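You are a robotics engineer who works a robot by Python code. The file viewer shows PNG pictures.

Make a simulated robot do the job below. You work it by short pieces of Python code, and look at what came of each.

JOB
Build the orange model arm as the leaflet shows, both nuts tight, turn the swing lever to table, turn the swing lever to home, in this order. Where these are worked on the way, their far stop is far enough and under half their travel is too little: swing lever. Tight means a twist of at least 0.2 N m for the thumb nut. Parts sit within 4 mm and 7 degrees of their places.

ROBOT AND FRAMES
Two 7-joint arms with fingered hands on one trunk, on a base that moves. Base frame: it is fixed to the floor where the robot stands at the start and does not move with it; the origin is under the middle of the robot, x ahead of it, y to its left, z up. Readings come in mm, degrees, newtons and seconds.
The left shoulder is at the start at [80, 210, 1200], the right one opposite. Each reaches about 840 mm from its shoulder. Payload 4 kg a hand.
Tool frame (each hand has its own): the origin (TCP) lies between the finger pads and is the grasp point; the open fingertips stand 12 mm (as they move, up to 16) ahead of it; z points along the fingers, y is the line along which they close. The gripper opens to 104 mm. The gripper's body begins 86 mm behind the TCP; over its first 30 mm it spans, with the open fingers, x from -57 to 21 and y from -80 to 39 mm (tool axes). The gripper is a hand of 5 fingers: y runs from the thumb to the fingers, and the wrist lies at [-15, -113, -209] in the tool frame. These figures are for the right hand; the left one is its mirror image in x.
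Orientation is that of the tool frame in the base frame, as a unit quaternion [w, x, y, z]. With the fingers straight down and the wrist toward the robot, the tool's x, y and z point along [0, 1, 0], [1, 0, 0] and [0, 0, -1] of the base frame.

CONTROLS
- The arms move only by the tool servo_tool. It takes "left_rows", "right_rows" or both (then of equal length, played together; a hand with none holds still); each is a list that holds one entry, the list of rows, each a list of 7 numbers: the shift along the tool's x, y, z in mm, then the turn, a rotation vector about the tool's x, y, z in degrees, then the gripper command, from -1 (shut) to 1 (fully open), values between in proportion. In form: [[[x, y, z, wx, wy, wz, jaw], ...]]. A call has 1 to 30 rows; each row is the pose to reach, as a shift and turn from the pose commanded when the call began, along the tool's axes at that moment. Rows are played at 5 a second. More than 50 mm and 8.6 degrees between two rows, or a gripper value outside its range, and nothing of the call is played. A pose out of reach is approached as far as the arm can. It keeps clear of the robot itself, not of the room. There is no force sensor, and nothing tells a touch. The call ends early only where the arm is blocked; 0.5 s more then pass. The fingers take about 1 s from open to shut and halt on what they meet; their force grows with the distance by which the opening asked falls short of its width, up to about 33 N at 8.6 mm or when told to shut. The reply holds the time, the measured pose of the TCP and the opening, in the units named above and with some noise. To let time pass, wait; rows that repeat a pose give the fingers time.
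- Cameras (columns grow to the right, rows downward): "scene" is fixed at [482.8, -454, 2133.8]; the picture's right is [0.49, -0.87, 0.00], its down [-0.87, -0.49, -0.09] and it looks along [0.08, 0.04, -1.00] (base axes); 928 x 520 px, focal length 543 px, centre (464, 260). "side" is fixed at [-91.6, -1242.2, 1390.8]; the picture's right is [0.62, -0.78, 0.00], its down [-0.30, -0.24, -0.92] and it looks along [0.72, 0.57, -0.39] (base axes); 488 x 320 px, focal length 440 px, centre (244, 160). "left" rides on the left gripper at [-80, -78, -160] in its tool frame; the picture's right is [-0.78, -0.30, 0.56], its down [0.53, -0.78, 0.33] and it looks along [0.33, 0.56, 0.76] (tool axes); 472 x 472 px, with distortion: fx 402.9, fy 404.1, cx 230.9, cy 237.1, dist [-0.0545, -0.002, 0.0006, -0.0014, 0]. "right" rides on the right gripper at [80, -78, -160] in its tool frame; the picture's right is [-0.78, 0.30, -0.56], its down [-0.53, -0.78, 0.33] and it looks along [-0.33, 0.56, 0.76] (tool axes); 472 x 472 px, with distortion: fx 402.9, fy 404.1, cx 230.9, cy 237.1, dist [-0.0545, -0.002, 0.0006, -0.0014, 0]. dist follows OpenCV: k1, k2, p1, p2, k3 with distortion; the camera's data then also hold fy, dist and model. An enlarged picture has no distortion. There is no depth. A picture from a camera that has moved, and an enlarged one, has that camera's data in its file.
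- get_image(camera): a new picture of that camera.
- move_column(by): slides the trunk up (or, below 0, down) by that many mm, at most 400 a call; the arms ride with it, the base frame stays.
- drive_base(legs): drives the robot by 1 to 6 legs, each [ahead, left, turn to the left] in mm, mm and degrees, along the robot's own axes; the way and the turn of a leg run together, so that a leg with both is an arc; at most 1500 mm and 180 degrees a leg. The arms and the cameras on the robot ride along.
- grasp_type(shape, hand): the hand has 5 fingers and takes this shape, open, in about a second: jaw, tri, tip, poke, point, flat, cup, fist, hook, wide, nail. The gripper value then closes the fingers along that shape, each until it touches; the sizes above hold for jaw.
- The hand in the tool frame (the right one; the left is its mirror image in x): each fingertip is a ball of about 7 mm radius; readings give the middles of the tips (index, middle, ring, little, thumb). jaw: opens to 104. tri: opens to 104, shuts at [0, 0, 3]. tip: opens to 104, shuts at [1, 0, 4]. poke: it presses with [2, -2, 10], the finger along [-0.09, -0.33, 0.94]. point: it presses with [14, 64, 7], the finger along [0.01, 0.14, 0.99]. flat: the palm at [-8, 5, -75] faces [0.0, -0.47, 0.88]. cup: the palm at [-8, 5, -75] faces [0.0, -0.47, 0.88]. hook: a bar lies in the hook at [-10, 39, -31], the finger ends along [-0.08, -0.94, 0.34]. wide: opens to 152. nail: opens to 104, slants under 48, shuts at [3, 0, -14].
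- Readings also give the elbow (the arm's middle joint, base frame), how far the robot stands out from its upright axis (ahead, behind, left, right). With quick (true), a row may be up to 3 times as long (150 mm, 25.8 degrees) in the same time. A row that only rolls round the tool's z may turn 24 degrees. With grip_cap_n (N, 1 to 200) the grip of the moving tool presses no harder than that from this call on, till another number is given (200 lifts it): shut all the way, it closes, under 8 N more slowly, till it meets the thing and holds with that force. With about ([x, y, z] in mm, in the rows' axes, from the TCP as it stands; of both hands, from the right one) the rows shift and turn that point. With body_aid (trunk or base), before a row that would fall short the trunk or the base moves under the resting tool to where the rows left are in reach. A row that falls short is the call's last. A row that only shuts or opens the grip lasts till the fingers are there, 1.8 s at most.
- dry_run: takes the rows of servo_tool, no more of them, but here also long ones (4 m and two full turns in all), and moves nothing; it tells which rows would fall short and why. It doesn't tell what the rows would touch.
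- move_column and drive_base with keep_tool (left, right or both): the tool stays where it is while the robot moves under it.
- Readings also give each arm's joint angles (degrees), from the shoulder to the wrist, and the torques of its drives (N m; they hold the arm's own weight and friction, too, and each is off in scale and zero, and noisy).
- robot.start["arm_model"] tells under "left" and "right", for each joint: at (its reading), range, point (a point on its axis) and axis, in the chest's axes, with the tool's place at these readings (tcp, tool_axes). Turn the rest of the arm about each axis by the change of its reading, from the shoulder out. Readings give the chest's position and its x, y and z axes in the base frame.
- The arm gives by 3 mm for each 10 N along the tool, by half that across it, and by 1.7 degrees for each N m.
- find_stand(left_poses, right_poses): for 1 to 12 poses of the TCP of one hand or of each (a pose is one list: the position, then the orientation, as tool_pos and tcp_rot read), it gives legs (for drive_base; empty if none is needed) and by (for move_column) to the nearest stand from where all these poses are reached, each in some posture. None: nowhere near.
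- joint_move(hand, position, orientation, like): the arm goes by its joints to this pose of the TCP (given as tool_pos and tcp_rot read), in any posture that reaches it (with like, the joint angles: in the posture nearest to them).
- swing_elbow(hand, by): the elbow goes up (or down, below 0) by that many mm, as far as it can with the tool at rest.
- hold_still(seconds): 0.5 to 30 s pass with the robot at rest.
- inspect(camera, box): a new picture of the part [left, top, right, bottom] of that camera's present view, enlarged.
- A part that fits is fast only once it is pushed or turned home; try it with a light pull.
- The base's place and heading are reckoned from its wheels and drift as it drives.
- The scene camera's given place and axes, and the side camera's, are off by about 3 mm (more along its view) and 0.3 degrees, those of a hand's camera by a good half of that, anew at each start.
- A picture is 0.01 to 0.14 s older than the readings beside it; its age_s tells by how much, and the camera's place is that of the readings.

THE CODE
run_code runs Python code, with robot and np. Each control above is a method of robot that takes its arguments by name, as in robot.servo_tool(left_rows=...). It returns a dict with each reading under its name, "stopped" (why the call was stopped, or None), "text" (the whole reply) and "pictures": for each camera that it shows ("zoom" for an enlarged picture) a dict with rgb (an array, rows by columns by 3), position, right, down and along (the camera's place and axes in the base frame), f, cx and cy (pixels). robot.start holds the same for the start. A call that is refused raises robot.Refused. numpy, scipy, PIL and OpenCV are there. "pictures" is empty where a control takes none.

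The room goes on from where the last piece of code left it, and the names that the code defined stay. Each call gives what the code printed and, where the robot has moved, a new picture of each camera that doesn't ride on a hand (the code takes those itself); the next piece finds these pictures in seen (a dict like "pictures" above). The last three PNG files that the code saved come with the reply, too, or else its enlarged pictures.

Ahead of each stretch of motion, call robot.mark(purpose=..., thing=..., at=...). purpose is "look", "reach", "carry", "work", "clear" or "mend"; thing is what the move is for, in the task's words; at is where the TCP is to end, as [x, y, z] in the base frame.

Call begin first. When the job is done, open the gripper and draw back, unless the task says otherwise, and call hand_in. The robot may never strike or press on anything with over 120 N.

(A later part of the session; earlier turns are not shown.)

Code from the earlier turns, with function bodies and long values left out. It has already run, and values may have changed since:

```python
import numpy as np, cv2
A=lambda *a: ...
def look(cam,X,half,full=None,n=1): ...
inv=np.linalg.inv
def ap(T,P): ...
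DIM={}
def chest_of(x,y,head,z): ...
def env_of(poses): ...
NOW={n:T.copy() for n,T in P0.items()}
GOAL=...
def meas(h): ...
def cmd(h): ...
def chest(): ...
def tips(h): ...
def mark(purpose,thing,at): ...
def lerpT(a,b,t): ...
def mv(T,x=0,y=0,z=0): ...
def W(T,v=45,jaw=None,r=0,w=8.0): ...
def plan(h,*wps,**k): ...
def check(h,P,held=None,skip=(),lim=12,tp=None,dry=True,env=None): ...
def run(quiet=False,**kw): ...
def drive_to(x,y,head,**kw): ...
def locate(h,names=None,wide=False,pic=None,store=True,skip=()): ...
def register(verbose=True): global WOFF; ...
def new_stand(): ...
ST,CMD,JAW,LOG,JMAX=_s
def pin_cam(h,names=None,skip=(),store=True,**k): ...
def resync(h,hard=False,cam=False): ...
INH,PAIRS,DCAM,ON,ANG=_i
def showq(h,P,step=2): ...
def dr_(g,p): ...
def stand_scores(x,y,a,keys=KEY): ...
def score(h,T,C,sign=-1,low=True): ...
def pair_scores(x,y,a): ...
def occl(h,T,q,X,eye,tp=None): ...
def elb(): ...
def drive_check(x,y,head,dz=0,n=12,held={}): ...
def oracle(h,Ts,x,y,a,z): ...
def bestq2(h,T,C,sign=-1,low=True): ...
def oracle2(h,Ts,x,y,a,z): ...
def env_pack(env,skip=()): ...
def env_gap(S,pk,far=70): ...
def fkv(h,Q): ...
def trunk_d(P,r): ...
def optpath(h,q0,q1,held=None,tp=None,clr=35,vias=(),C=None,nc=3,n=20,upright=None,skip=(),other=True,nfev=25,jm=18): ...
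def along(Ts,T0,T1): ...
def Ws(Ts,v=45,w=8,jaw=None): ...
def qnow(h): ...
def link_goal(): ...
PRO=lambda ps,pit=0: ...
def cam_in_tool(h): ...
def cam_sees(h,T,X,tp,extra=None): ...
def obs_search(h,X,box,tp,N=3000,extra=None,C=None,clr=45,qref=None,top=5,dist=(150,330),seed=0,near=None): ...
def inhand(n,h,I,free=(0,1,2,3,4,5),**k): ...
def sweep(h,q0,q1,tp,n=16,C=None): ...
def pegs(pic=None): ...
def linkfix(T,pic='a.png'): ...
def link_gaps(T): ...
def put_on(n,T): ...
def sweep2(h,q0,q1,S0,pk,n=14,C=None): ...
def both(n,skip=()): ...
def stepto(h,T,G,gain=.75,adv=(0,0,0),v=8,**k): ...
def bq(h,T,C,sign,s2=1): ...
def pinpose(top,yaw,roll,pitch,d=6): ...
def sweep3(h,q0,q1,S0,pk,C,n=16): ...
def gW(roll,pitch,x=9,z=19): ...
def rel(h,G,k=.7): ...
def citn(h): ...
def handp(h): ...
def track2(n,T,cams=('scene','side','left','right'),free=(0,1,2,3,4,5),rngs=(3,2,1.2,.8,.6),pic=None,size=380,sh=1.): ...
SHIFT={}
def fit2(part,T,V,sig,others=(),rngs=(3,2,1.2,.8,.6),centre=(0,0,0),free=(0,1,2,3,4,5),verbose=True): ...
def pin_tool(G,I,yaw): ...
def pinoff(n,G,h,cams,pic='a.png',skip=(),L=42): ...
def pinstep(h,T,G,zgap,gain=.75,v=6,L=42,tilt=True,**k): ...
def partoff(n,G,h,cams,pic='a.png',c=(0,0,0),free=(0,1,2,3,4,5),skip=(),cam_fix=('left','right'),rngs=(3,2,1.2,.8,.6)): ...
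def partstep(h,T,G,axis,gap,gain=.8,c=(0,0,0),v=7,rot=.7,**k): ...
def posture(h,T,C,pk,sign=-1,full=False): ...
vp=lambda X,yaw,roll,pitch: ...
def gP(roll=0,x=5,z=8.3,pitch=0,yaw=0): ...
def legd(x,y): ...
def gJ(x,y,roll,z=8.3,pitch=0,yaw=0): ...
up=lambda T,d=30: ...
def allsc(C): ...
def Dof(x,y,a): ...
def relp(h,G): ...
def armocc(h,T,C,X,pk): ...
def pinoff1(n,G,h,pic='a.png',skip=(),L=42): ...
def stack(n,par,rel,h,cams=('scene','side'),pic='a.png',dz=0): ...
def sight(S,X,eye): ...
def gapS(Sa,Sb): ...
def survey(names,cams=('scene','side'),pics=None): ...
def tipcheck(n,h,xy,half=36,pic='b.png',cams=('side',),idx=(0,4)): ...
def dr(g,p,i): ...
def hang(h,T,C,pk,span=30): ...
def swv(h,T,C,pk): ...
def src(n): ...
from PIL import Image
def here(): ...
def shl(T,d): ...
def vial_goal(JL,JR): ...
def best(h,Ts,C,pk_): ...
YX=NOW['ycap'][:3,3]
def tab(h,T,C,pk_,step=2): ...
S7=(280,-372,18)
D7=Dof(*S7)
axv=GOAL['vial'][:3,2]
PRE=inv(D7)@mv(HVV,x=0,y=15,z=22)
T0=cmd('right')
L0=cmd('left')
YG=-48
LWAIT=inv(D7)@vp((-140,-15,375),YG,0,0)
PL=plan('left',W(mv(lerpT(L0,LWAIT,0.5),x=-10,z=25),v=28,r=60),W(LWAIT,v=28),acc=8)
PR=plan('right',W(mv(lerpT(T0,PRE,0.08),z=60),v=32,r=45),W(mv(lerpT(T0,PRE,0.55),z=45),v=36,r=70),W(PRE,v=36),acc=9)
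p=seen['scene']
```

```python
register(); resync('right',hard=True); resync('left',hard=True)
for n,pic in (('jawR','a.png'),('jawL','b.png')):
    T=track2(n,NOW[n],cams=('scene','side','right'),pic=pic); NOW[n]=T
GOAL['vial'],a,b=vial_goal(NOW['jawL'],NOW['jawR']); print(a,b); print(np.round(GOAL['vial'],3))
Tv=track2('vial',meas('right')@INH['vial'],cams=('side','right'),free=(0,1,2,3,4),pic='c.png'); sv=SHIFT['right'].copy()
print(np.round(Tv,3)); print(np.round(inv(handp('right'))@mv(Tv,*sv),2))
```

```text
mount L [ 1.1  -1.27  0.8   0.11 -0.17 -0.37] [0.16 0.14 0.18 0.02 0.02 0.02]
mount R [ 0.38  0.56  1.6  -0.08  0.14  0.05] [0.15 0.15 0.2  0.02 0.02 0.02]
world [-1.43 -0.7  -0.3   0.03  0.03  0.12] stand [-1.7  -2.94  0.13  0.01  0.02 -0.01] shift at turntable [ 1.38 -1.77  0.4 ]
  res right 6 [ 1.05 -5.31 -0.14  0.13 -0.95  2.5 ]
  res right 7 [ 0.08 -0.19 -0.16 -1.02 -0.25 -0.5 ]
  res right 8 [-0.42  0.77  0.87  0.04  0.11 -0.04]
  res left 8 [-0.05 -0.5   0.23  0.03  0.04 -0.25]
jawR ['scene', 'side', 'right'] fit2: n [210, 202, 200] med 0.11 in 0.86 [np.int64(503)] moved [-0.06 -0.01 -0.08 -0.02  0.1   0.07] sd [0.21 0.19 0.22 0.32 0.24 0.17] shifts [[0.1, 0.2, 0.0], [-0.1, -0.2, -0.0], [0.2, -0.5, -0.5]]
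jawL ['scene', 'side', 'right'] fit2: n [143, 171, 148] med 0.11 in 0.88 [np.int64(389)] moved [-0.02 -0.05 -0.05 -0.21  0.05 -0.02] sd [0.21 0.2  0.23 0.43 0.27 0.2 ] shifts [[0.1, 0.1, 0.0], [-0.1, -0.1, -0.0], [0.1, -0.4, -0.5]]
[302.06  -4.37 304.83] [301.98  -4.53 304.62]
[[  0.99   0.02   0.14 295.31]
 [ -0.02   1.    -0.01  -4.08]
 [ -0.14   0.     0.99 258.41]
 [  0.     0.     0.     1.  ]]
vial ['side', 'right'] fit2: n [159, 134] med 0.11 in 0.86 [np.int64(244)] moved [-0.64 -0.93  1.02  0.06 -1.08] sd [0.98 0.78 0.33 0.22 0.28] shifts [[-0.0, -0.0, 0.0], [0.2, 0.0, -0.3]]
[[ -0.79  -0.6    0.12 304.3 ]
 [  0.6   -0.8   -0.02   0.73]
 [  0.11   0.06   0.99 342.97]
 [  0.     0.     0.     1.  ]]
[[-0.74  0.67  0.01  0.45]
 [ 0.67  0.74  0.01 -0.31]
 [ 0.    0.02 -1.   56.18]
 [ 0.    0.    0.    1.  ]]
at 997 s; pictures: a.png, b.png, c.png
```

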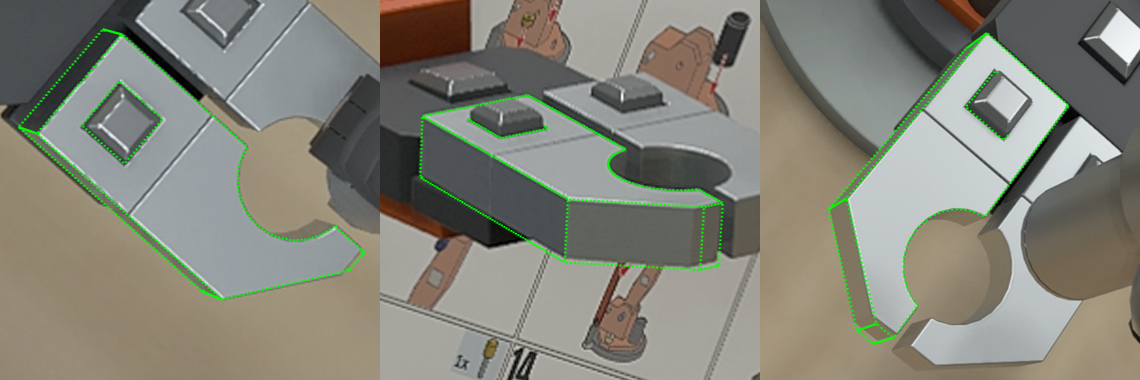

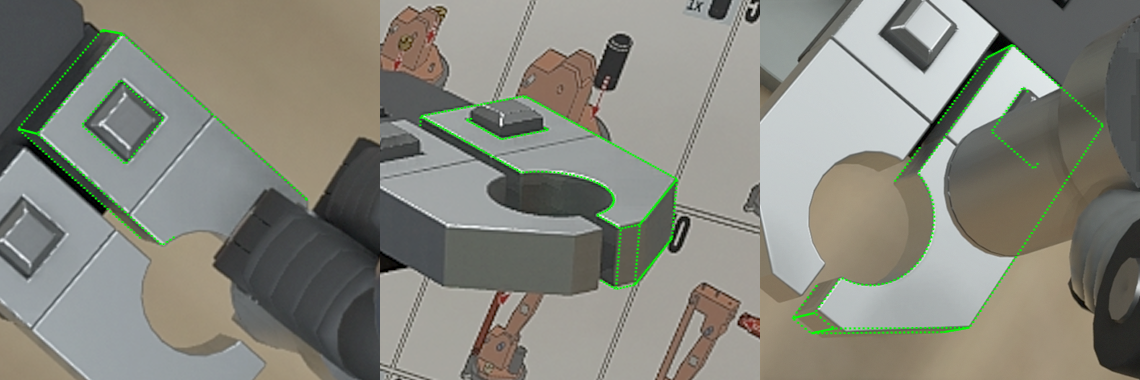

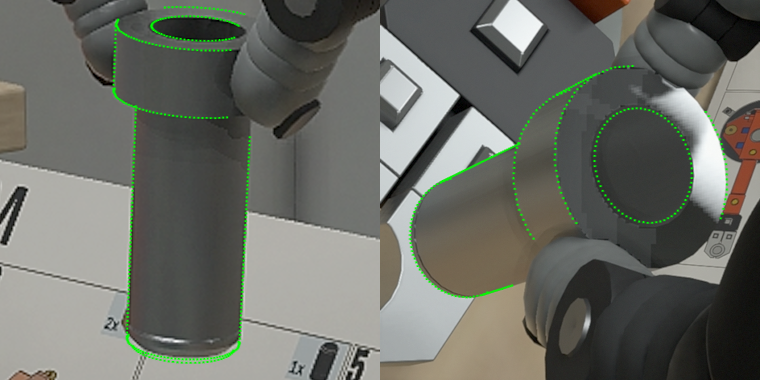

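```python
from scipy.spatial.transform import Rotation as Rot_
def rrel(T,G):
    rel=inv(G)@T; a=rel[:3,2]
    print('  foot',np.round(rel[:3,3],2),'lean xy deg',np.round(np.degrees(a[:2]),2)); return rel
def rstep(h,T,G,z,gain=0.85,rg=0.75,aim=(0,0)):
    rel=inv(G)@T; p=rel[:3,3]; a=rel[:3,2]
    R=Rot_.from_rotvec(np.cross(a,[0,0,1])*rg).as_matrix()
    pn=A([p[0]+(aim[0]-p[0])*gain,p[1]+(aim[1]-p[1])*gain,z])
    X=np.eye(4); X[:3,:3]=R; X[:3,3]=pn-R@p
    return G@X@inv(G)@cmd(h)
INH['vial']=inv(handp('right'))@mv(Tv,*sv)
G=GOAL['vial']; rrel(Tv,G)
T1=rstep('right',Tv,G,46.8+6,gain=0.95,rg=0.9)
PR=plan('right',W(T1,v=10),acc=5)
check('right',PR,held=('vial',INH['vial']),lim=15)
mark('carry','vial',T1)
run(right=PR)
Tv=track2('vial',meas('right')@INH['vial'],cams=('side','right'),free=(0,1,2,3,4),pic='a.png'); sv=SHIFT['right'].copy()
rrel(Tv,G); print(np.round(inv(handp('right'))@mv(Tv,*sv),2))
JRt=track2('jawR',NOW['jawR'],cams=('scene','side','right'),pic='b.png'); sj=SHIFT['right'].copy()
print('hand camera only:'); rrel(mv(Tv,*(sv-sj)),G)
```

```text
foot [-3.36  5.39 84.94] lean xy deg [-1.28 -0.54]
right 6 rows; margin 29 end q [ 77.  71. -92. 117. 104. -63. -49.] gaps {'jawR/held': (5.0, 5), 'jawL/held': (5.3, 5)}
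  dry: every row is in reach
right t 999.2 at [311.88   0.64 364.57] off [ 0.08  3.75 -0.73] [-0.23  0.   -0.03] w 23.4 q [ 78.  69. -91. 118. 103. -66. -48.]
vial ['side', 'right'] fit2: n [162, 137] med 0.09 in 0.86 [np.int64(249)] moved [-0.07  0.74  1.33  0.42  1.48] sd [0.92 0.74 0.35 0.23 0.28] shifts [[0.0, 0.0, -0.0], [-0.3, -0.5, 0.1]]
  foot [ 0.08  5.23 52.54] lean xy deg [ 1.22 -0.14]
[[-0.74  0.67  0.02 -1.19]
 [ 0.67  0.74 -0.01  0.7 ]
 [-0.02  0.01 -1.   57.3 ]
 [ 0.    0.    0.    1.  ]]
jawR ['scene', 'side', 'right'] fit2: n [195, 202, 197] med 0.11 in 0.85 [np.int64(489)] moved [ 0.03 -0.05  0.02 -0.07  0.1   0.01] sd [0.21 0.2  0.22 0.33 0.24 0.18] shifts [[0.1, 0.2, 0.0], [-0.1, -0.1, -0.0], [0.8, -1.9, -0.2]]
hand camera only:
  foot [-1.07  6.61 52.72] lean xy deg [ 1.22 -0.14]
at 999 s; pictures: scene, side, a.png, b.png
```

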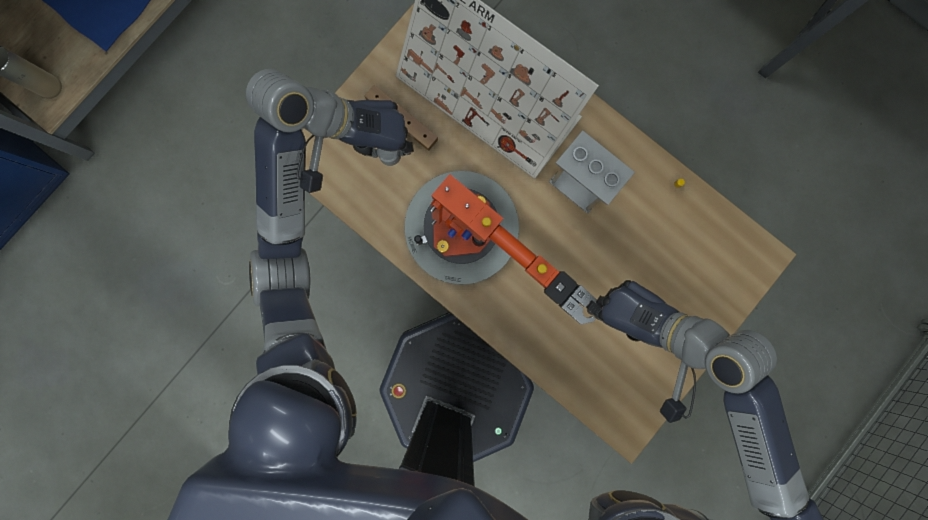

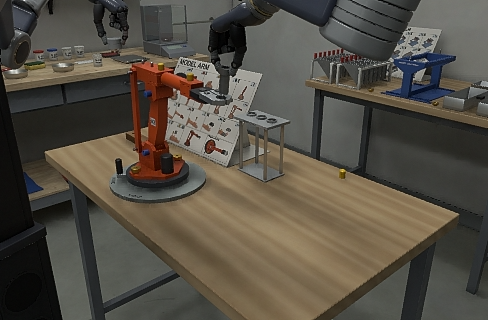

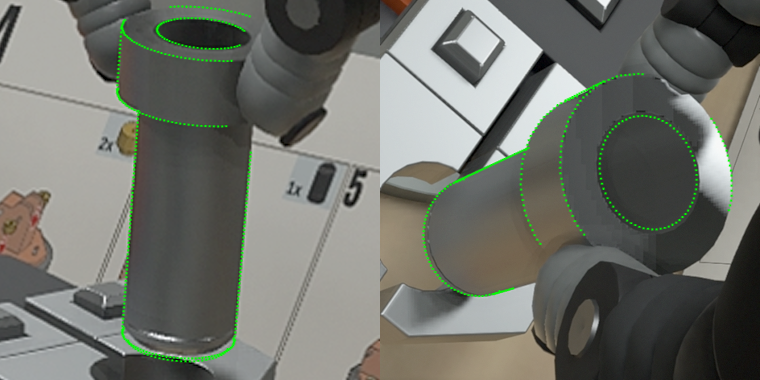

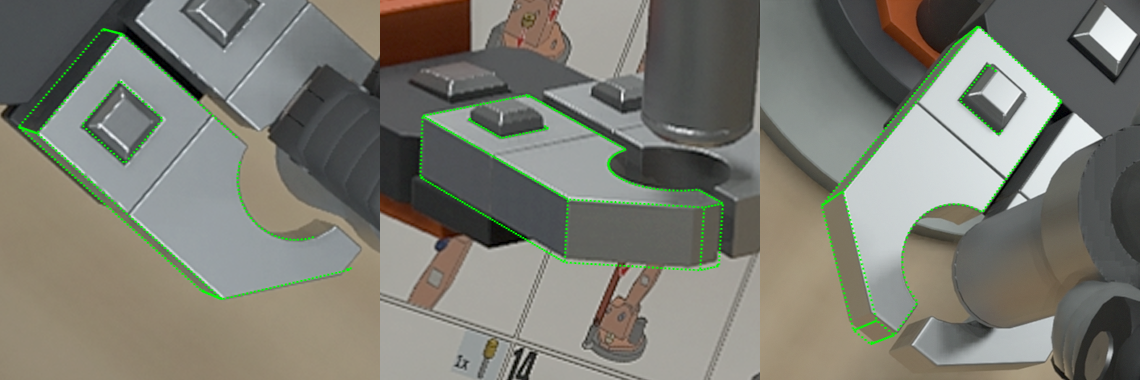

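```python
def vmeas(pic='a.png'):
    pin_cam('right',store=False,skip=('vial','gcap'))
    T=track2('vial',handp('right')@INH['vial'],cams=('side','right'),free=(0,1,2,3,4),pic=pic,sh=0.5); s=SHIFT['right'].copy()
    rrel(T,GOAL['vial']); I=inv(handp('right'))@mv(T,*s); print('  in hand',np.round(I[:3,3],2),np.round(np.degrees(I[:2,2]),2))
    return T,I
Tv,I=vmeas()
T1=rstep('right',Tv,G,46.8+3.2,gain=0.85,rg=0.6)
print(np.round(T1[:3,3]-cmd('right')[:3,3],2))
run(right=plan('right',W(T1,v=3),acc=3))
Tv,I=vmeas()
```

```text
right sees ['elbow', 'turn', 'base', 'link', 'foot', 'grip', 'jawR', 'A2', 'jawL'] n 3006 med 0.17 in 0.79 delta [-1.61  2.29 -0.79  0.05  0.02 -0.  ] sd [0.27 0.06 0.31 0.03 0.03 0.03]
  used [-1.17  2.23 -0.3   0.07  0.03 -0.03] hand shift [-1.09  1.91 -0.39]
vial ['side', 'right'] fit2: n [166, 125] med 0.10 in 0.84 [np.int64(237)] moved [-0.97  1.16 -1.21  0.31  1.38] sd [0.58 0.46 0.3  0.22 0.26] shifts [[-0.0, -0.0, -0.0], [0.1, 0.1, 0.0]]
  foot [-1.54  6.57 51.86] lean xy deg [ 1.24 -0.17]
  in hand [-1.22  0.83 57.5 ] [ 1.12 -0.58]
[ 0.18 -5.48 -1.91]
right t 1000.2 at [312.43  -3.94 362.57] off [ 0.45  4.66 -0.83] [-0.19 -0.09 -0.03] w 23.4 q [ 78.  69. -92. 119. 102. -65. -47.]
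right sees ['elbow', 'turn', 'base', 'link', 'foot', 'grip', 'jawR', 'A2', 'jawL'] n 2996 med 0.18 in 0.79 delta [-1.09  2.71 -0.33  0.04 -0.02  0.06] sd [0.28 0.07 0.3  0.03 0.04 0.03]
  used [-0.73  2.64  0.05  0.07 -0.01  0.03] hand shift [-0.76  2.55  0.09]
vial ['side', 'right'] fit2: n [182, 138] med 0.09 in 0.82 [np.int64(249)] moved [-0.77  0.93 -1.04  0.2   1.55] sd [0.56 0.44 0.3  0.2  0.24] shifts [[-0.0, -0.0, -0.0], [0.1, 0.1, 0.0]]
  foot [-0.11  0.82 48.97] lean xy deg [0.63 0.08]
  in hand [-0.87  0.8  57.27] [ 1.04 -0.77]
at 1000 s; pictures: scene, side, a.png
```

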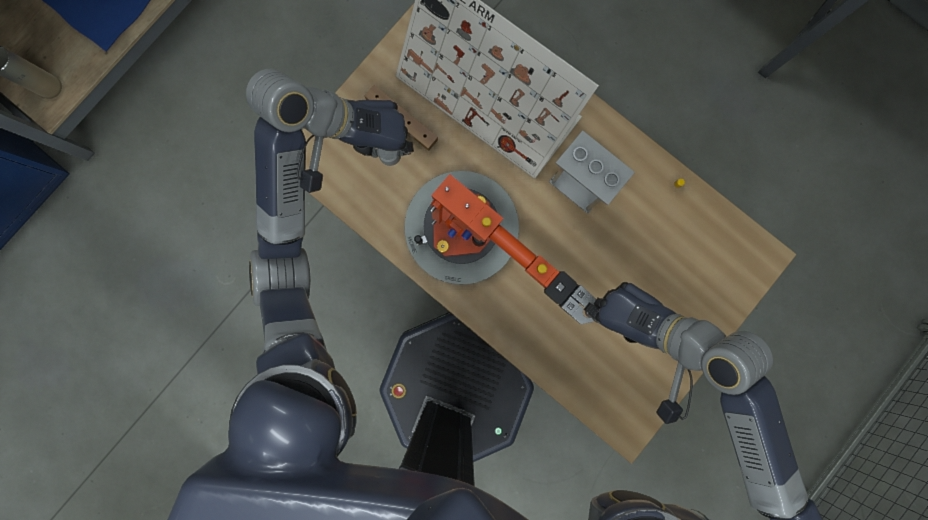

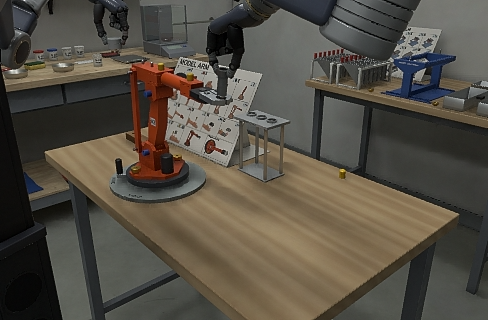

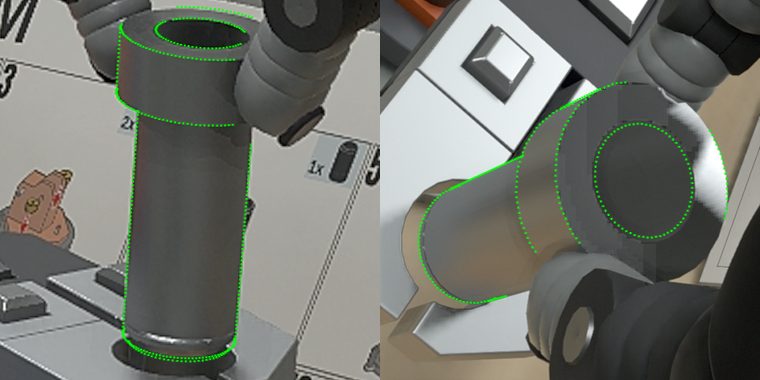

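```python
INH['vial']=I
Ta=rstep('right',Tv,G,46.8+1.2,gain=0.9,rg=0.5)
Tb=mv(Ta,*(-axv*11))
mark('carry','vial',Tb)
run(right=plan('right',W(Ta,v=2),W(Tb,v=4),acc=2.5))
Tv,I=vmeas()
JRt=track2('jawR',NOW['jawR'],cams=('scene','side','right'),pic='b.png')
```

```text
right t 1001.4 at [310.72  -4.65 351.77] off [0.68 4.6  0.19] [-0.22  0.22 -0.02] w 23.4 q [ 78.  69. -94. 119. 100. -64. -48.]
right sees ['elbow', 'turn', 'base', 'link', 'foot', 'grip', 'jawR', 'A2', 'yel2'] n 2990 med 0.18 in 0.80 delta [-1.78  2.54  0.05 -0.11  0.09 -0.03] sd [0.29 0.06 0.28 0.03 0.04 0.03]
  used [-1.35  2.49  0.46 -0.07  0.09 -0.05] hand shift [-1.1   2.46  0.08]
vial ['side', 'right'] fit2: n [134, 102] med 0.08 in 0.86 [np.int64(199)] moved [-0.03 -0.22 -0.3  -0.35 -0.37] sd [0.65 0.51 0.3  0.32 0.41] shifts [[-0.0, -0.0, -0.0], [0.1, 0.1, 0.1]]
  foot [-0.11 -0.41 37.83] lean xy deg [0.24 0.39]
  in hand [-0.58  0.6  57.48] [ 0.63 -0.47]
jawR ['scene', 'side', 'right'] fit2: n [165, 199, 191] med 0.10 in 0.84 [np.int64(453)] moved [-0.04  0.04  0.   -0.09  0.12  0.07] sd [0.21 0.19 0.23 0.33 0.23 0.17] shifts [[0.1, 0.2, 0.0], [-0.1, -0.2, -0.0], [0.1, -0.1, -0.2]]
at 1001 s; pictures: scene, side, a.png, b.png
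```

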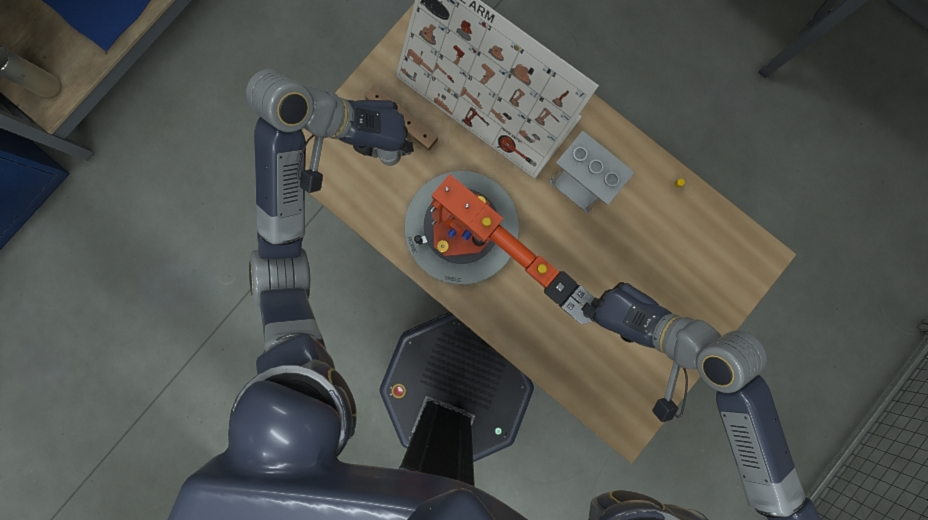

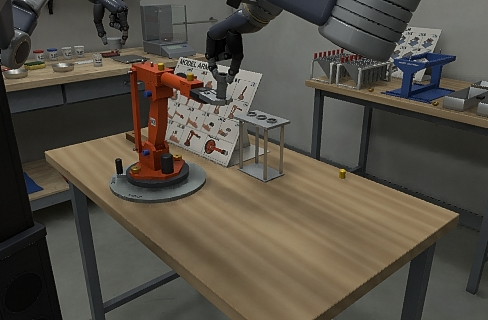

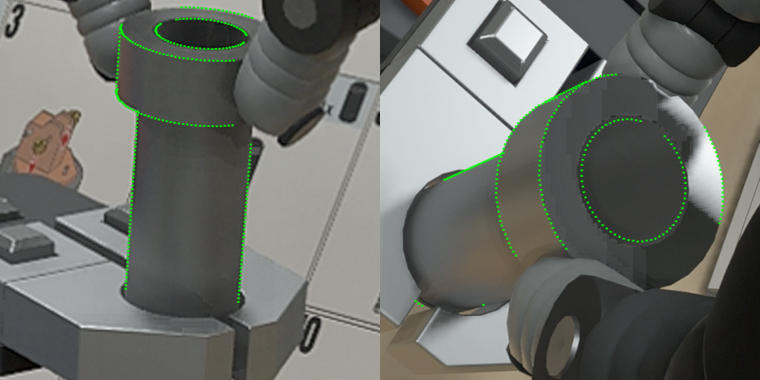

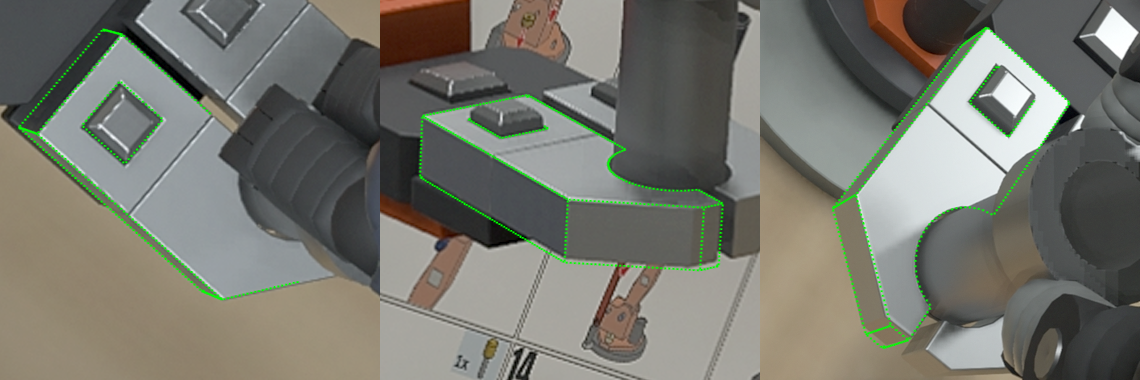

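```python
INH['vial']=I
Tb=rstep('right',Tv,G,3.6,gain=0.6,rg=0.3)
PR=plan('right',W(Tb,v=7),acc=3)
check('right',PR,lim=8,dry=False)
mark('carry','vial',Tb)
run(right=PR)
Tv,I=vmeas()
JRt=track2('jawR',NOW['jawR'],cams=('scene','side','right'),pic='b.png')
```

```text
right 8 rows; margin 28 end q [  78.   64. -100.  116.   95.  -61.  -51.] gaps {'jawR/tip': (1.9, 7), 'jawL/tip': (2.3, 7), 'grip/f1': (4.7, 7)}
right t 1003.5 at [305.08  -5.06 317.77] off [-0.05  3.79  0.07] [-0.05 -0.   -0.14] w 23.4 q [  78.   65. -100.  117.   95.  -61.  -50.]
right sees ['elbow', 'turn', 'base', 'link', 'foot', 'A2', 'motor', 'grip', 'jawR'] n 3087 med 0.18 in 0.78 delta [-0.99  0.29  0.24 -0.04  0.01  0.03] sd [0.26 0.06 0.26 0.03 0.04 0.04]
  used [-0.83  0.27  0.37 -0.03  0.03  0.02] hand shift [-0.76  0.45  0.26]
vial ['side', 'right'] fit2: n [163, 111] med 0.17 in 0.70 [np.int64(180)] moved [-0.47 -0.07  0.61  1.04  0.93] sd [0.63 0.5  0.36 0.28 0.29] shifts [[-0.1, -0.1, 0.0], [0.4, 0.3, -0.2]]
  foot [-1.    0.07  3.57] lean xy deg [ 0.87 -0.9 ]
  in hand [-1.48  1.05 57.03] [ 1.81 -1.19]
jawR ['scene', 'side', 'right'] fit2: n [148, 181, 137] med 0.12 in 0.85 [np.int64(376)] moved [-0.02 -0.01  0.09 -0.19 -0.1   0.13] sd [0.22 0.2  0.24 0.42 0.28 0.19] shifts [[0.1, 0.2, 0.0], [-0.1, -0.2, -0.0], [0.4, 0.1, 0.0]]
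at 1003 s; pictures: scene, side, a.png, b.png
```

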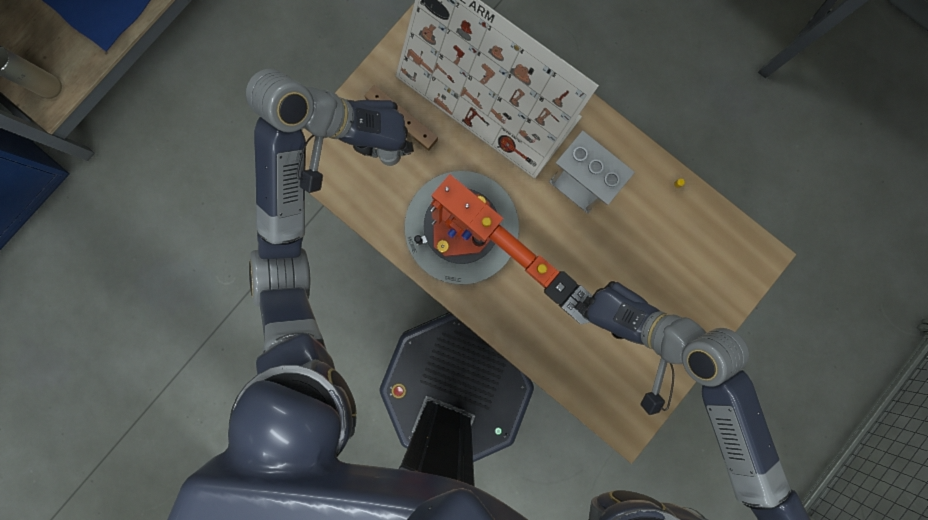

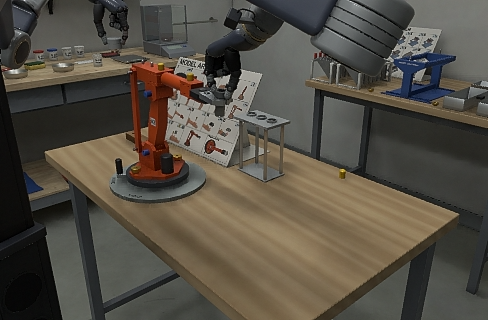

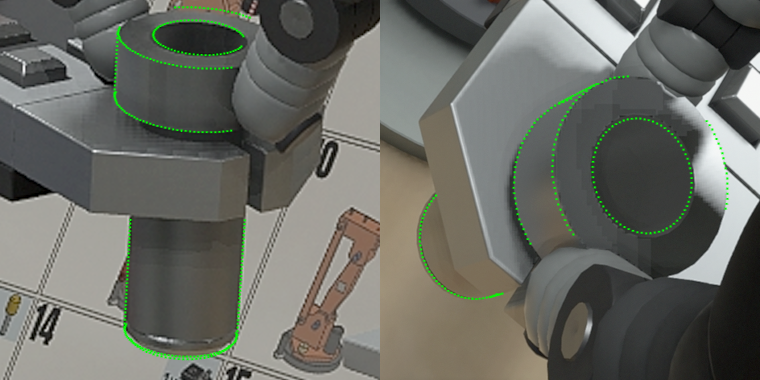

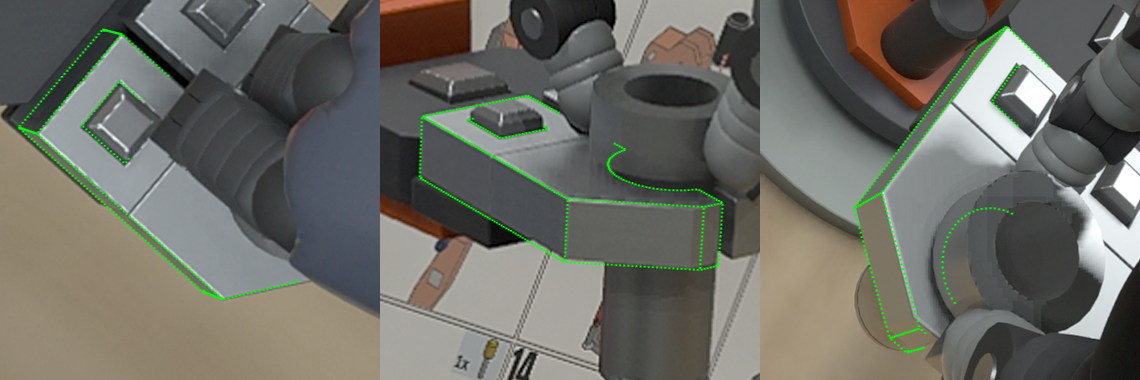

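```python
Tc=mv(cmd('right'),*(-axv*1.6))
mark('clear','vial',Tc)
run(right=[(Tc,0.),(Tc,28.),(Tc,35.),(Tc,35.)])
pin_cam('right',store=False,skip=('vial','gcap'))
JR2=track2('jawR',NOW['jawR'],cams=('scene','side','right'),pic='b.png')
JL2=track2('jawL',NOW['jawL'],cams=('scene','side','right'),pic='c.png')
G2,a,b=vial_goal(JL2,JR2)
Tv=track2('vial',G2,cams=('side','right'),free=(0,1,2,3,4),pic='a.png',sh=0.5); rrel(Tv,G2)
print(np.round(G2,3)); print(tips('right')[[0,4]])
```

```text
right t 1005.3 at [305.22  -4.73 317.27] off [0.32 4.11 1.16] [-0.07  0.11 -0.14] w 33.9 q [  78.   65. -100.  116.   95.  -61.  -50.]
right sees ['elbow', 'turn', 'base', 'link', 'foot', 'A2', 'jawR', 'motor', 'grip'] n 3088 med 0.19 in 0.80 delta [-1.2   0.4   0.06 -0.04 -0.1   0.06] sd [0.27 0.06 0.26 0.03 0.05 0.04]
  used [-0.93  0.37  0.24 -0.02 -0.04  0.05] hand shift [-1.04  0.63  0.41]
jawR ['scene', 'side', 'right'] fit2: n [141, 158, 145] med 0.11 in 0.85 [np.int64(346)] moved [ 0.07  0.03 -0.61 -0.16  0.36  0.1 ] sd [0.22 0.19 0.24 0.46 0.25 0.19] shifts [[0.1, 0.2, 0.0], [-0.1, -0.2, -0.0], [-0.0, 0.1, 0.1]]
jawL ['scene', 'side', 'right'] fit2: n [101, 67, 14] med 0.16 in 0.71 [np.int64(125)] moved [-0.74  0.52 -0.09 -0.49  4.38  1.72] sd [0.3  0.22 0.3  1.13 0.89 0.6 ] shifts [[-0.1, -0.0, -0.0], [0.0, 0.1, 0.0], [0.6, -0.3, -0.6]]
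vial ['side', 'right'] fit2: n [155, 134] med 0.10 in 0.82 [np.int64(227)] moved [ 0.24 -0.15 -0.2   0.72 -1.58] sd [0.54 0.43 0.31 0.21 0.23] shifts [[-0.0, -0.0, 0.0], [0.1, 0.1, -0.0]]
  foot [ 1.08  0.22 -0.13] lean xy deg [-1.57 -0.73]
[[  0.98   0.01   0.18 293.43]
 [ -0.01   1.     0.    -3.98]
 [ -0.18  -0.     0.98 257.88]
 [  0.     0.     0.     1.  ]]
[[ -0.6  23.8   3.7]
 [ -1.  -25.2   2.8]]
at 1005 s; pictures: scene, side, b.png, c.png, a.png
```

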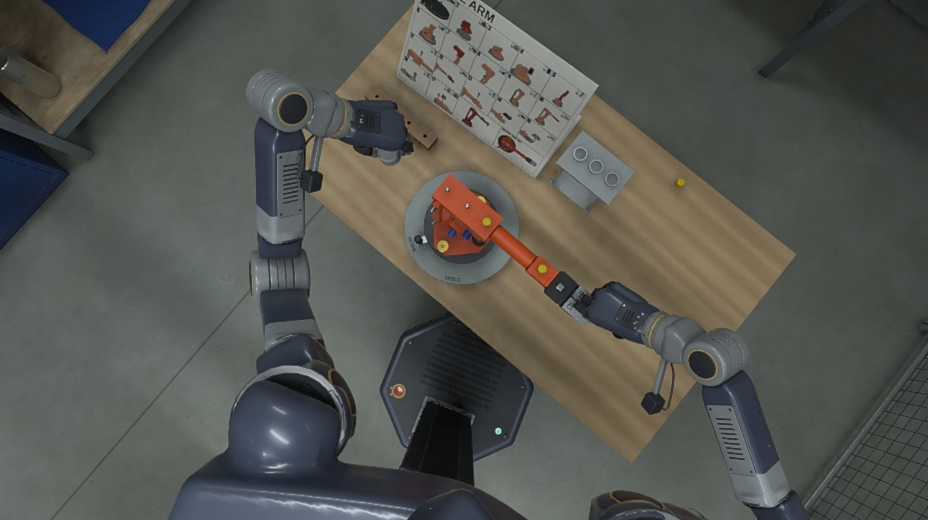

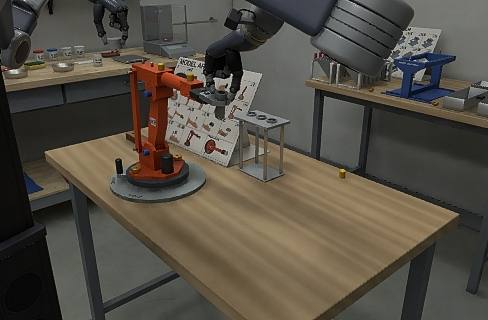

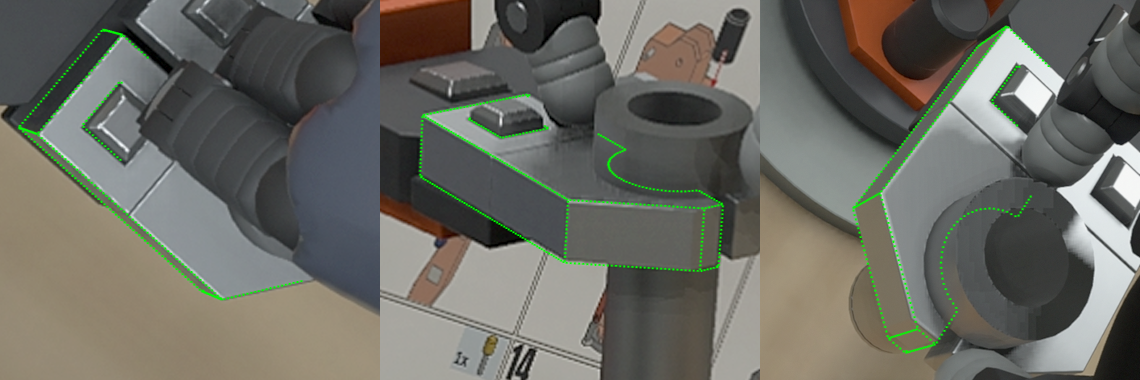

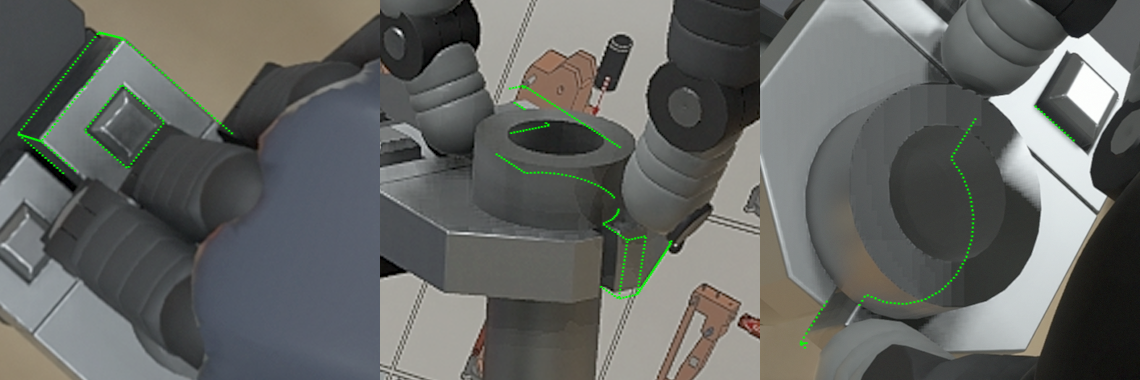

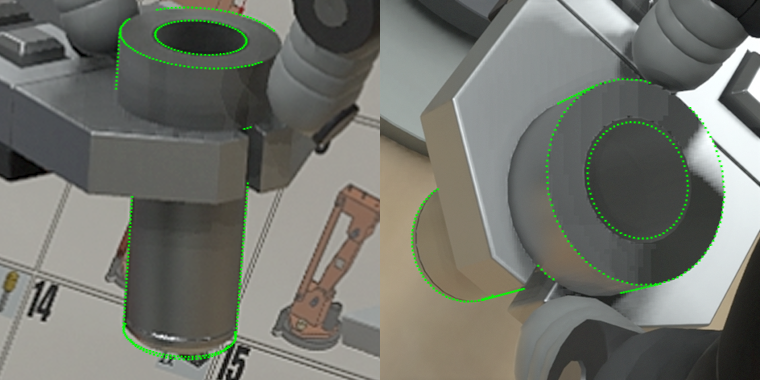

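```python
dz_=JR2[:3,3]-NOW['jawR'][:3,3]
NOW['jawL']=JR2@inv(NOW['jawR'])@NOW['jawL']; NOW['jawR']=JR2; NOW['vial']=Tv
print(here(), np.round(chest()[:3,3],1))
envN={k:v for k,v in NOW.items() if k not in('gcap','ycap')}
pk0=env_pack(env_of(envN))
for z in (1190,1220,1250,1280):
    C=chest_of(*here(),z)
    for y in (-10,5,20):
        a,g,m,Q,E=swv('right',vp((YX[0],YX[1],15),y,0,0),C,pk0) if posture('right',vp((YX[0],YX[1],15),y,0,0),C,pk0) not in (None,-99) else ([],[],[],[],[])
        if len(a): print(z,y,'J4',int(Q[0][3]),[(int(a[k]),int(g[k]),int(m[k])) for k in range(len(a)) if a[k] in(0,30,60,90)])
        else: print(z,y,'no')
```

```text
(np.float64(286.79016779644195), np.float64(-374.0533470016707), np.float64(18.359146185219444)) [ 283.  -373.7  610.7]
1190 -10 J4 36 [(0, 46, 34), (30, 65, 34), (60, 65, 34), (90, 65, 34)]
1190 5 J4 38 [(0, 47, 36), (30, 95, 36), (60, 95, 36), (90, 95, 36)]
1190 20 J4 35 [(0, 61, 33), (30, 104, 33), (60, 120, 33), (90, 120, 33)]
1220 -10 J4 32 [(0, 28, 30), (30, 65, 30), (60, 65, 30), (90, 65, 30)]
1220 5 J4 34 [(0, 45, 32), (30, 86, 32), (60, 95, 32), (90, 95, 32)]
1220 20 J4 32 [(0, 59, 30), (30, 97, 30), (60, 117, 30), (90, 120, 30)]
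1250 -10 J4 27 [(0, 25, 25), (30, 59, 25), (60, 65, 25), (90, 65, 25)]
1250 5 J4 30 [(0, 42, 28), (30, 72, 28), (60, 95, 28), (90, 95, 28)]
1250 20 J4 27 [(0, 56, 25), (30, 83, 25), (60, 106, 25), (90, 120, 25)]
1280 -10 J4 21 [(0, 21, 19), (30, 49, 19), (60, 65, 19), (90, 65, 19)]
1280 5 J4 24 [(0, 38, 22), (30, 69, 22), (60, 88, 22), (90, 90, 22)]
1280 20 J4 20 [(0, 51, 18), (30, 79, 18), (60, 92, 18), (90, 95, 18)]
at 1005 s; pictures: none, as the robot has not moved
```

```python
resync('left',hard=True)
R0=cmd('right')
RPRE=vp((YX[0],YX[1]-8,15+45+210),10,0,0)
Ru=mv(R0,*(axv*26))
PR=plan('right',W(Ru,v=12,jaw=35,r=14),W(mv(lerpT(Ru,RPRE,0.2),z=22,x=6),v=30,r=40,jaw=35),W(RPRE,v=38,jaw=34),acc=8)
check('right',PR,lim=25); showq('right',PR,3)
GG=pin_tool(GOAL['gcap'],INH['gcap'],YG)
HG=mv(GG,z=12+11)
PL=plan('left',W(mv(HG,x=-25,z=8),v=24,r=20),W(HG,v=14),acc=6)
check('left',PL,held=('gcap',INH['gcap']),lim=25); showq('left',PL,2)
```

```text
right 17 rows; margin 29 end q [ 28.  71. -77.  39.  54. -49.  25.] gaps {'wrist/f1': (15.5, 0), 'grip/tip': (1.8, 0), 'jawR/tip': (4.8, 0), 'jawL/tip': (4.9, 0), 'vial/tip': (3.6, 0)}
  dry: every row is in reach
   [305.  -9. 320.] [ 78  65 -99 117  95 -62 -51] 29
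   [313.  27. 346.] [ 77  67 -93 115  96 -62 -43] 30
   [321. 127. 338.] [ 71  68 -89 103  86 -57 -26] 36
   [324. 235. 312.] [ 59  68 -86  86  71 -52  -3] 48
   [328. 342. 288.] [ 42  69 -82  62  57 -50  18] 55
   [330. 399. 274.] [ 29  71 -78  41  54 -49  25] 39
left 11 rows; margin 12 end q [ 50.  50. -61. 106.  69. -90. -28.] gaps {'elbow/held': (14.1, 8), 'elbow/tip': (24.8, 8), 'yel2/held': (19.8, 10)}
  dry: every row is in reach
   [-136.  -21.  378.] [  57   51  -44   88   75 -103  -53] 12
   [-115.  -18.  378.] [ 61  55 -55  92  80 -96 -48] 19
   [-73. -11. 378.] [ 58  53 -57  98  78 -94 -41] 21
   [-27.  -3. 377.] [ 54  52 -58 103  74 -92 -34] 23
   [  6.  -0. 373.] [ 51  50 -60 105  71 -90 -29] 25
   [ 16.  -0. 369.] [ 50  50 -61 106  69 -90 -28] 25
at 1005 s; pictures: scene, side
```

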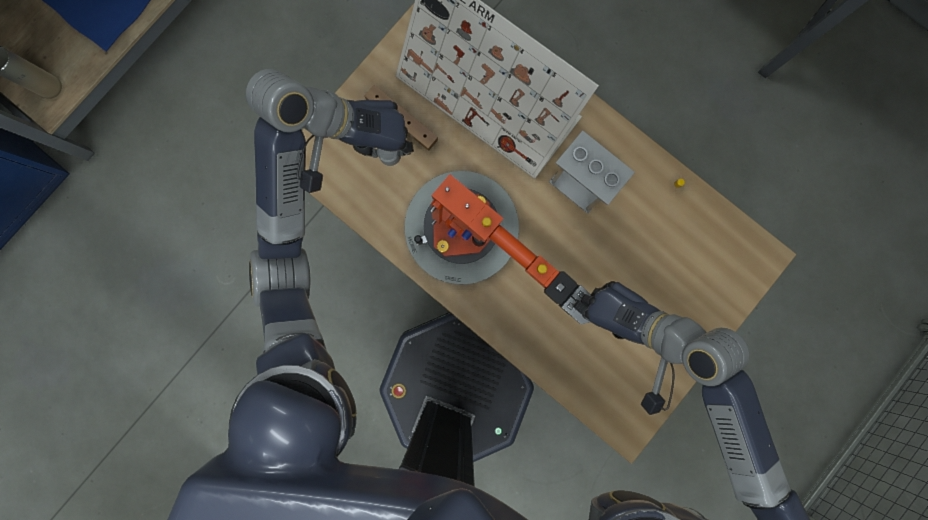

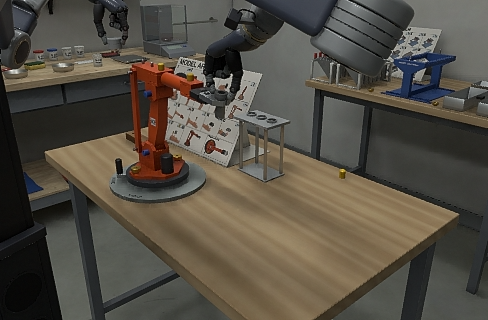

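```python
PLx=[(cmd('left'),0.)]*(len(PR)-len(PL))+PL
mark('carry','grey cap',HG)
run(left=PLx,right=PR)
DCAM.clear()
def gmeas(n,h,cams,pic='a.png',free=(0,1,2,3,4)):
    pin_cam(h,store=False,skip=('gcap','ycap'))
    T=track2(n,handp(h)@INH[n],cams=cams,free=free,pic=pic,sh=0.5); s=SHIFT[h].copy()
    rrel(T,GOAL[n]); I=inv(handp(h))@mv(T,*s); print('  in hand',np.round(I[:3,3],2),np.round(np.degrees(I[:2,2]),2))
    return T,I
E2=track2('elbow',NOW['elbow'],cams=('scene','side'),pic='b.png')
Tg,I=gmeas('gcap','left',('scene','side','left'))
Tv=track2('vial',NOW['vial'],cams=('scene','side'),free=(0,1,2,3,4),pic='c.png')
```

```text
left t 1009.1 at [ 16.37   1.8  369.11] off [ 0.24  2.02 -0.11] [-0.08 -0.05 -0.21] w 32.6 q [ 45.  43. -51. 107.  64. -97. -31.]
right t 1009.1 at [330.12 406.14 270.2 ] off [-0.11  3.29 -3.3 ] [-0.21  0.08  0.24] w 33.8 q [ 28.  74. -86.  39.  61. -46.  27.]
elbow ['scene', 'side'] fit2: n [247, 611] med 0.16 in 0.82 [np.int64(662)] moved [ 0.43 -0.22  0.02 -0.04  0.18  0.04] sd [0.22 0.18 0.22 0.11 0.09 0.07] shifts [[0.1, 0.2, 0.0], [-0.1, -0.2, -0.0]]
left sees ['elbow', 'link', 'base', 'wrist', 'turn', 'A2', 'yel1', 'tube', 'yel2'] n 2322 med 0.18 in 0.76 delta [-1.85  1.47  1.65  0.1  -0.08  0.13] sd [0.09 0.09 0.19 0.05 0.05 0.07]
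  used [-1.77  1.5   1.51  0.11 -0.02  0.16] hand shift [-1.85  1.09  1.51]
gcap ['scene', 'side', 'left'] fit2: n [63, 154, 127] med 0.11 in 0.82 [np.int64(264)] moved [-0.39  1.25 -1.02  0.84  0.66] sd [0.22 0.19 0.22 0.33 0.3 ] shifts [[0.1, 0.0, -0.0], [-0.0, -0.1, -0.0], [-0.3, 0.2, 0.3]]
  foot [-2.02  2.43 22.7 ] lean xy deg [ 0.56 -0.73]
  in hand [ 2.04 -0.24 20.62] [-0.51  0.27]
vial ['scene', 'side'] fit2: n [149, 222] med 0.10 in 0.82 [np.int64(298)] moved [ 0.66 -0.24  0.39 -0.05  0.09] sd [0.25 0.23 0.23 0.32 0.35] shifts [[0.1, 0.2, 0.0], [-0.1, -0.2, -0.0]]
at 1009 s; pictures: scene, side, b.png, a.png, c.png
```

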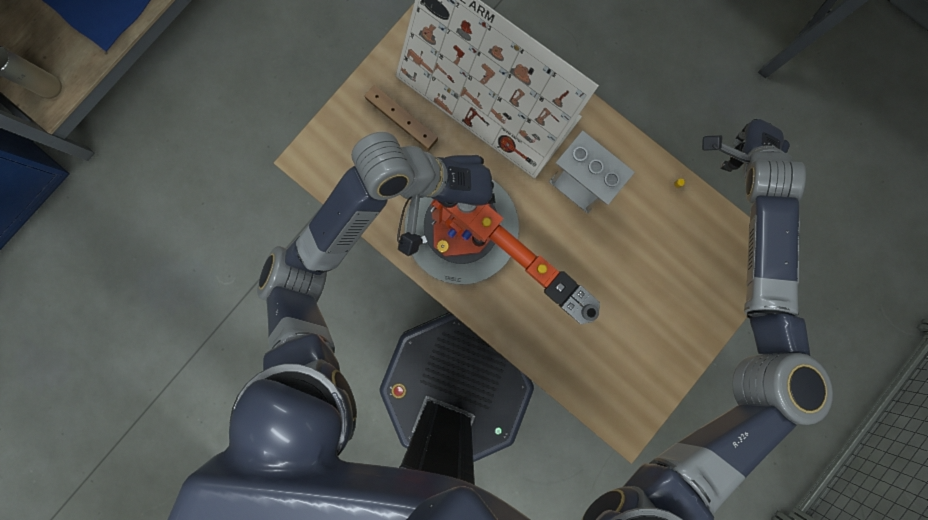

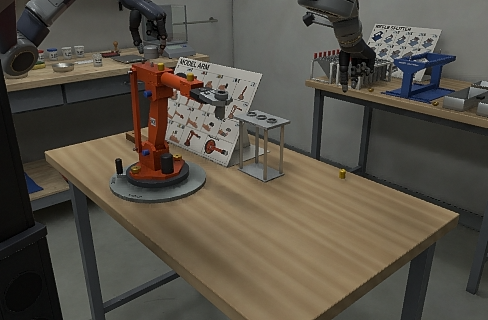

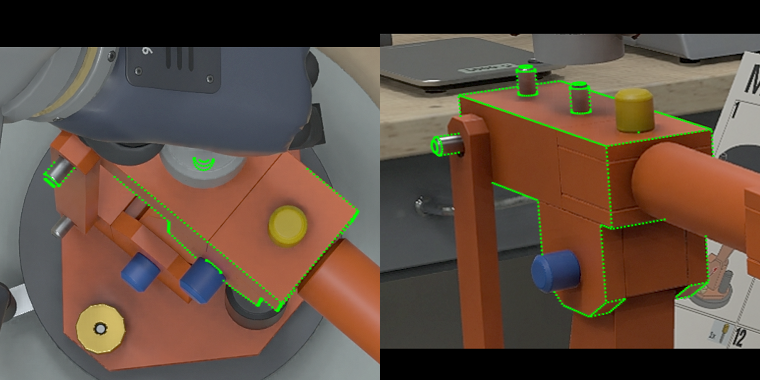

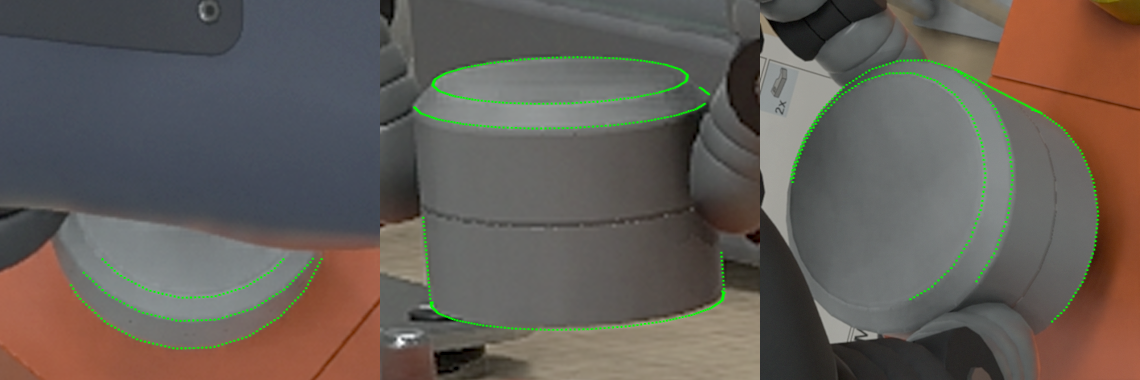

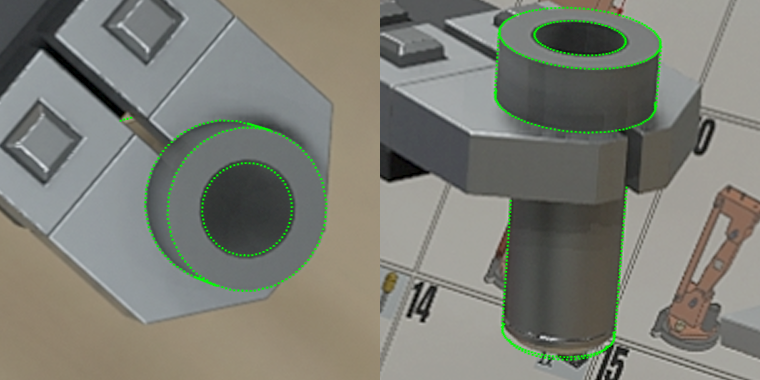

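```python
NOW['vial']=Tv
dE=E2@inv(NOW['elbow'])
for n in ['elbow','tube','yel2','wrist','yel1','grip']+[b for b in('blue1','blue2') if NOW[b][2,3]>200]: NOW[n]=dE@NOW[n]
def capgoals():
    E_=NOW['elbow']
    GOAL['gcap']=E_@mv(np.eye(4),DIM['elbow']['p2'],0,DIM['elbow']['zt']); GOAL['ycap']=E_@mv(np.eye(4),DIM['elbow']['p1'],0,DIM['elbow']['zt'])
capgoals(); INH['gcap']=I
rrel(Tg,GOAL['gcap'])
T1=rstep('left',Tg,GOAL['gcap'],11.9+2.6,gain=0.85,rg=0.6)
mark('carry','grey cap',T1)
run(left=plan('left',W(T1,v=4),acc=3))
Tg,I=gmeas('gcap','left',('scene','side','left'))
p=look('side',ap(GOAL['gcap'],A([0,0,14])),32); Image.fromarray(p['rgb']).resize((700,700*p['rgb'].shape[0]//p['rgb'].shape[1])).save('b.png')
```

```text
foot [-2.61  2.61 22.66] lean xy deg [ 0.38 -0.77]
left t 1010.2 at [ 17.29  -2.09 360.3 ] off [-0.76  0.16 -0.72] [ 0.02 -0.12 -0.11] w 32.6 q [ 46.  41. -52. 107.  63. -97. -32.]
left sees ['base', 'elbow', 'link', 'turn', 'wrist', 'A2', 'yel1', 'yel2', 'tube'] n 2302 med 0.19 in 0.73 delta [-3.16  0.98  1.49  0.06  0.08  0.09] sd [0.11 0.11 0.24 0.04 0.05 0.07]
  used [-3.03  1.01  1.32  0.08  0.13  0.13] hand shift [-2.73  0.73  1.44]
gcap ['scene', 'side', 'left'] fit2: n [62, 152, 123] med 0.12 in 0.85 [np.int64(269)] moved [ 0.52 -0.1   0.2   0.4  -0.35] sd [0.25 0.2  0.22 0.39 0.33] shifts [[0.1, 0.1, -0.0], [-0.1, -0.1, 0.0], [-0.5, -0.1, -0.0]]
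  foot [-0.28 -0.22 14.23] lean xy deg [-0.34 -0.73]
  in hand [ 1.92 -0.23 20.45] [-0.57 -0.25]
at 1010 s; pictures: scene, side, a.png, b.png
```

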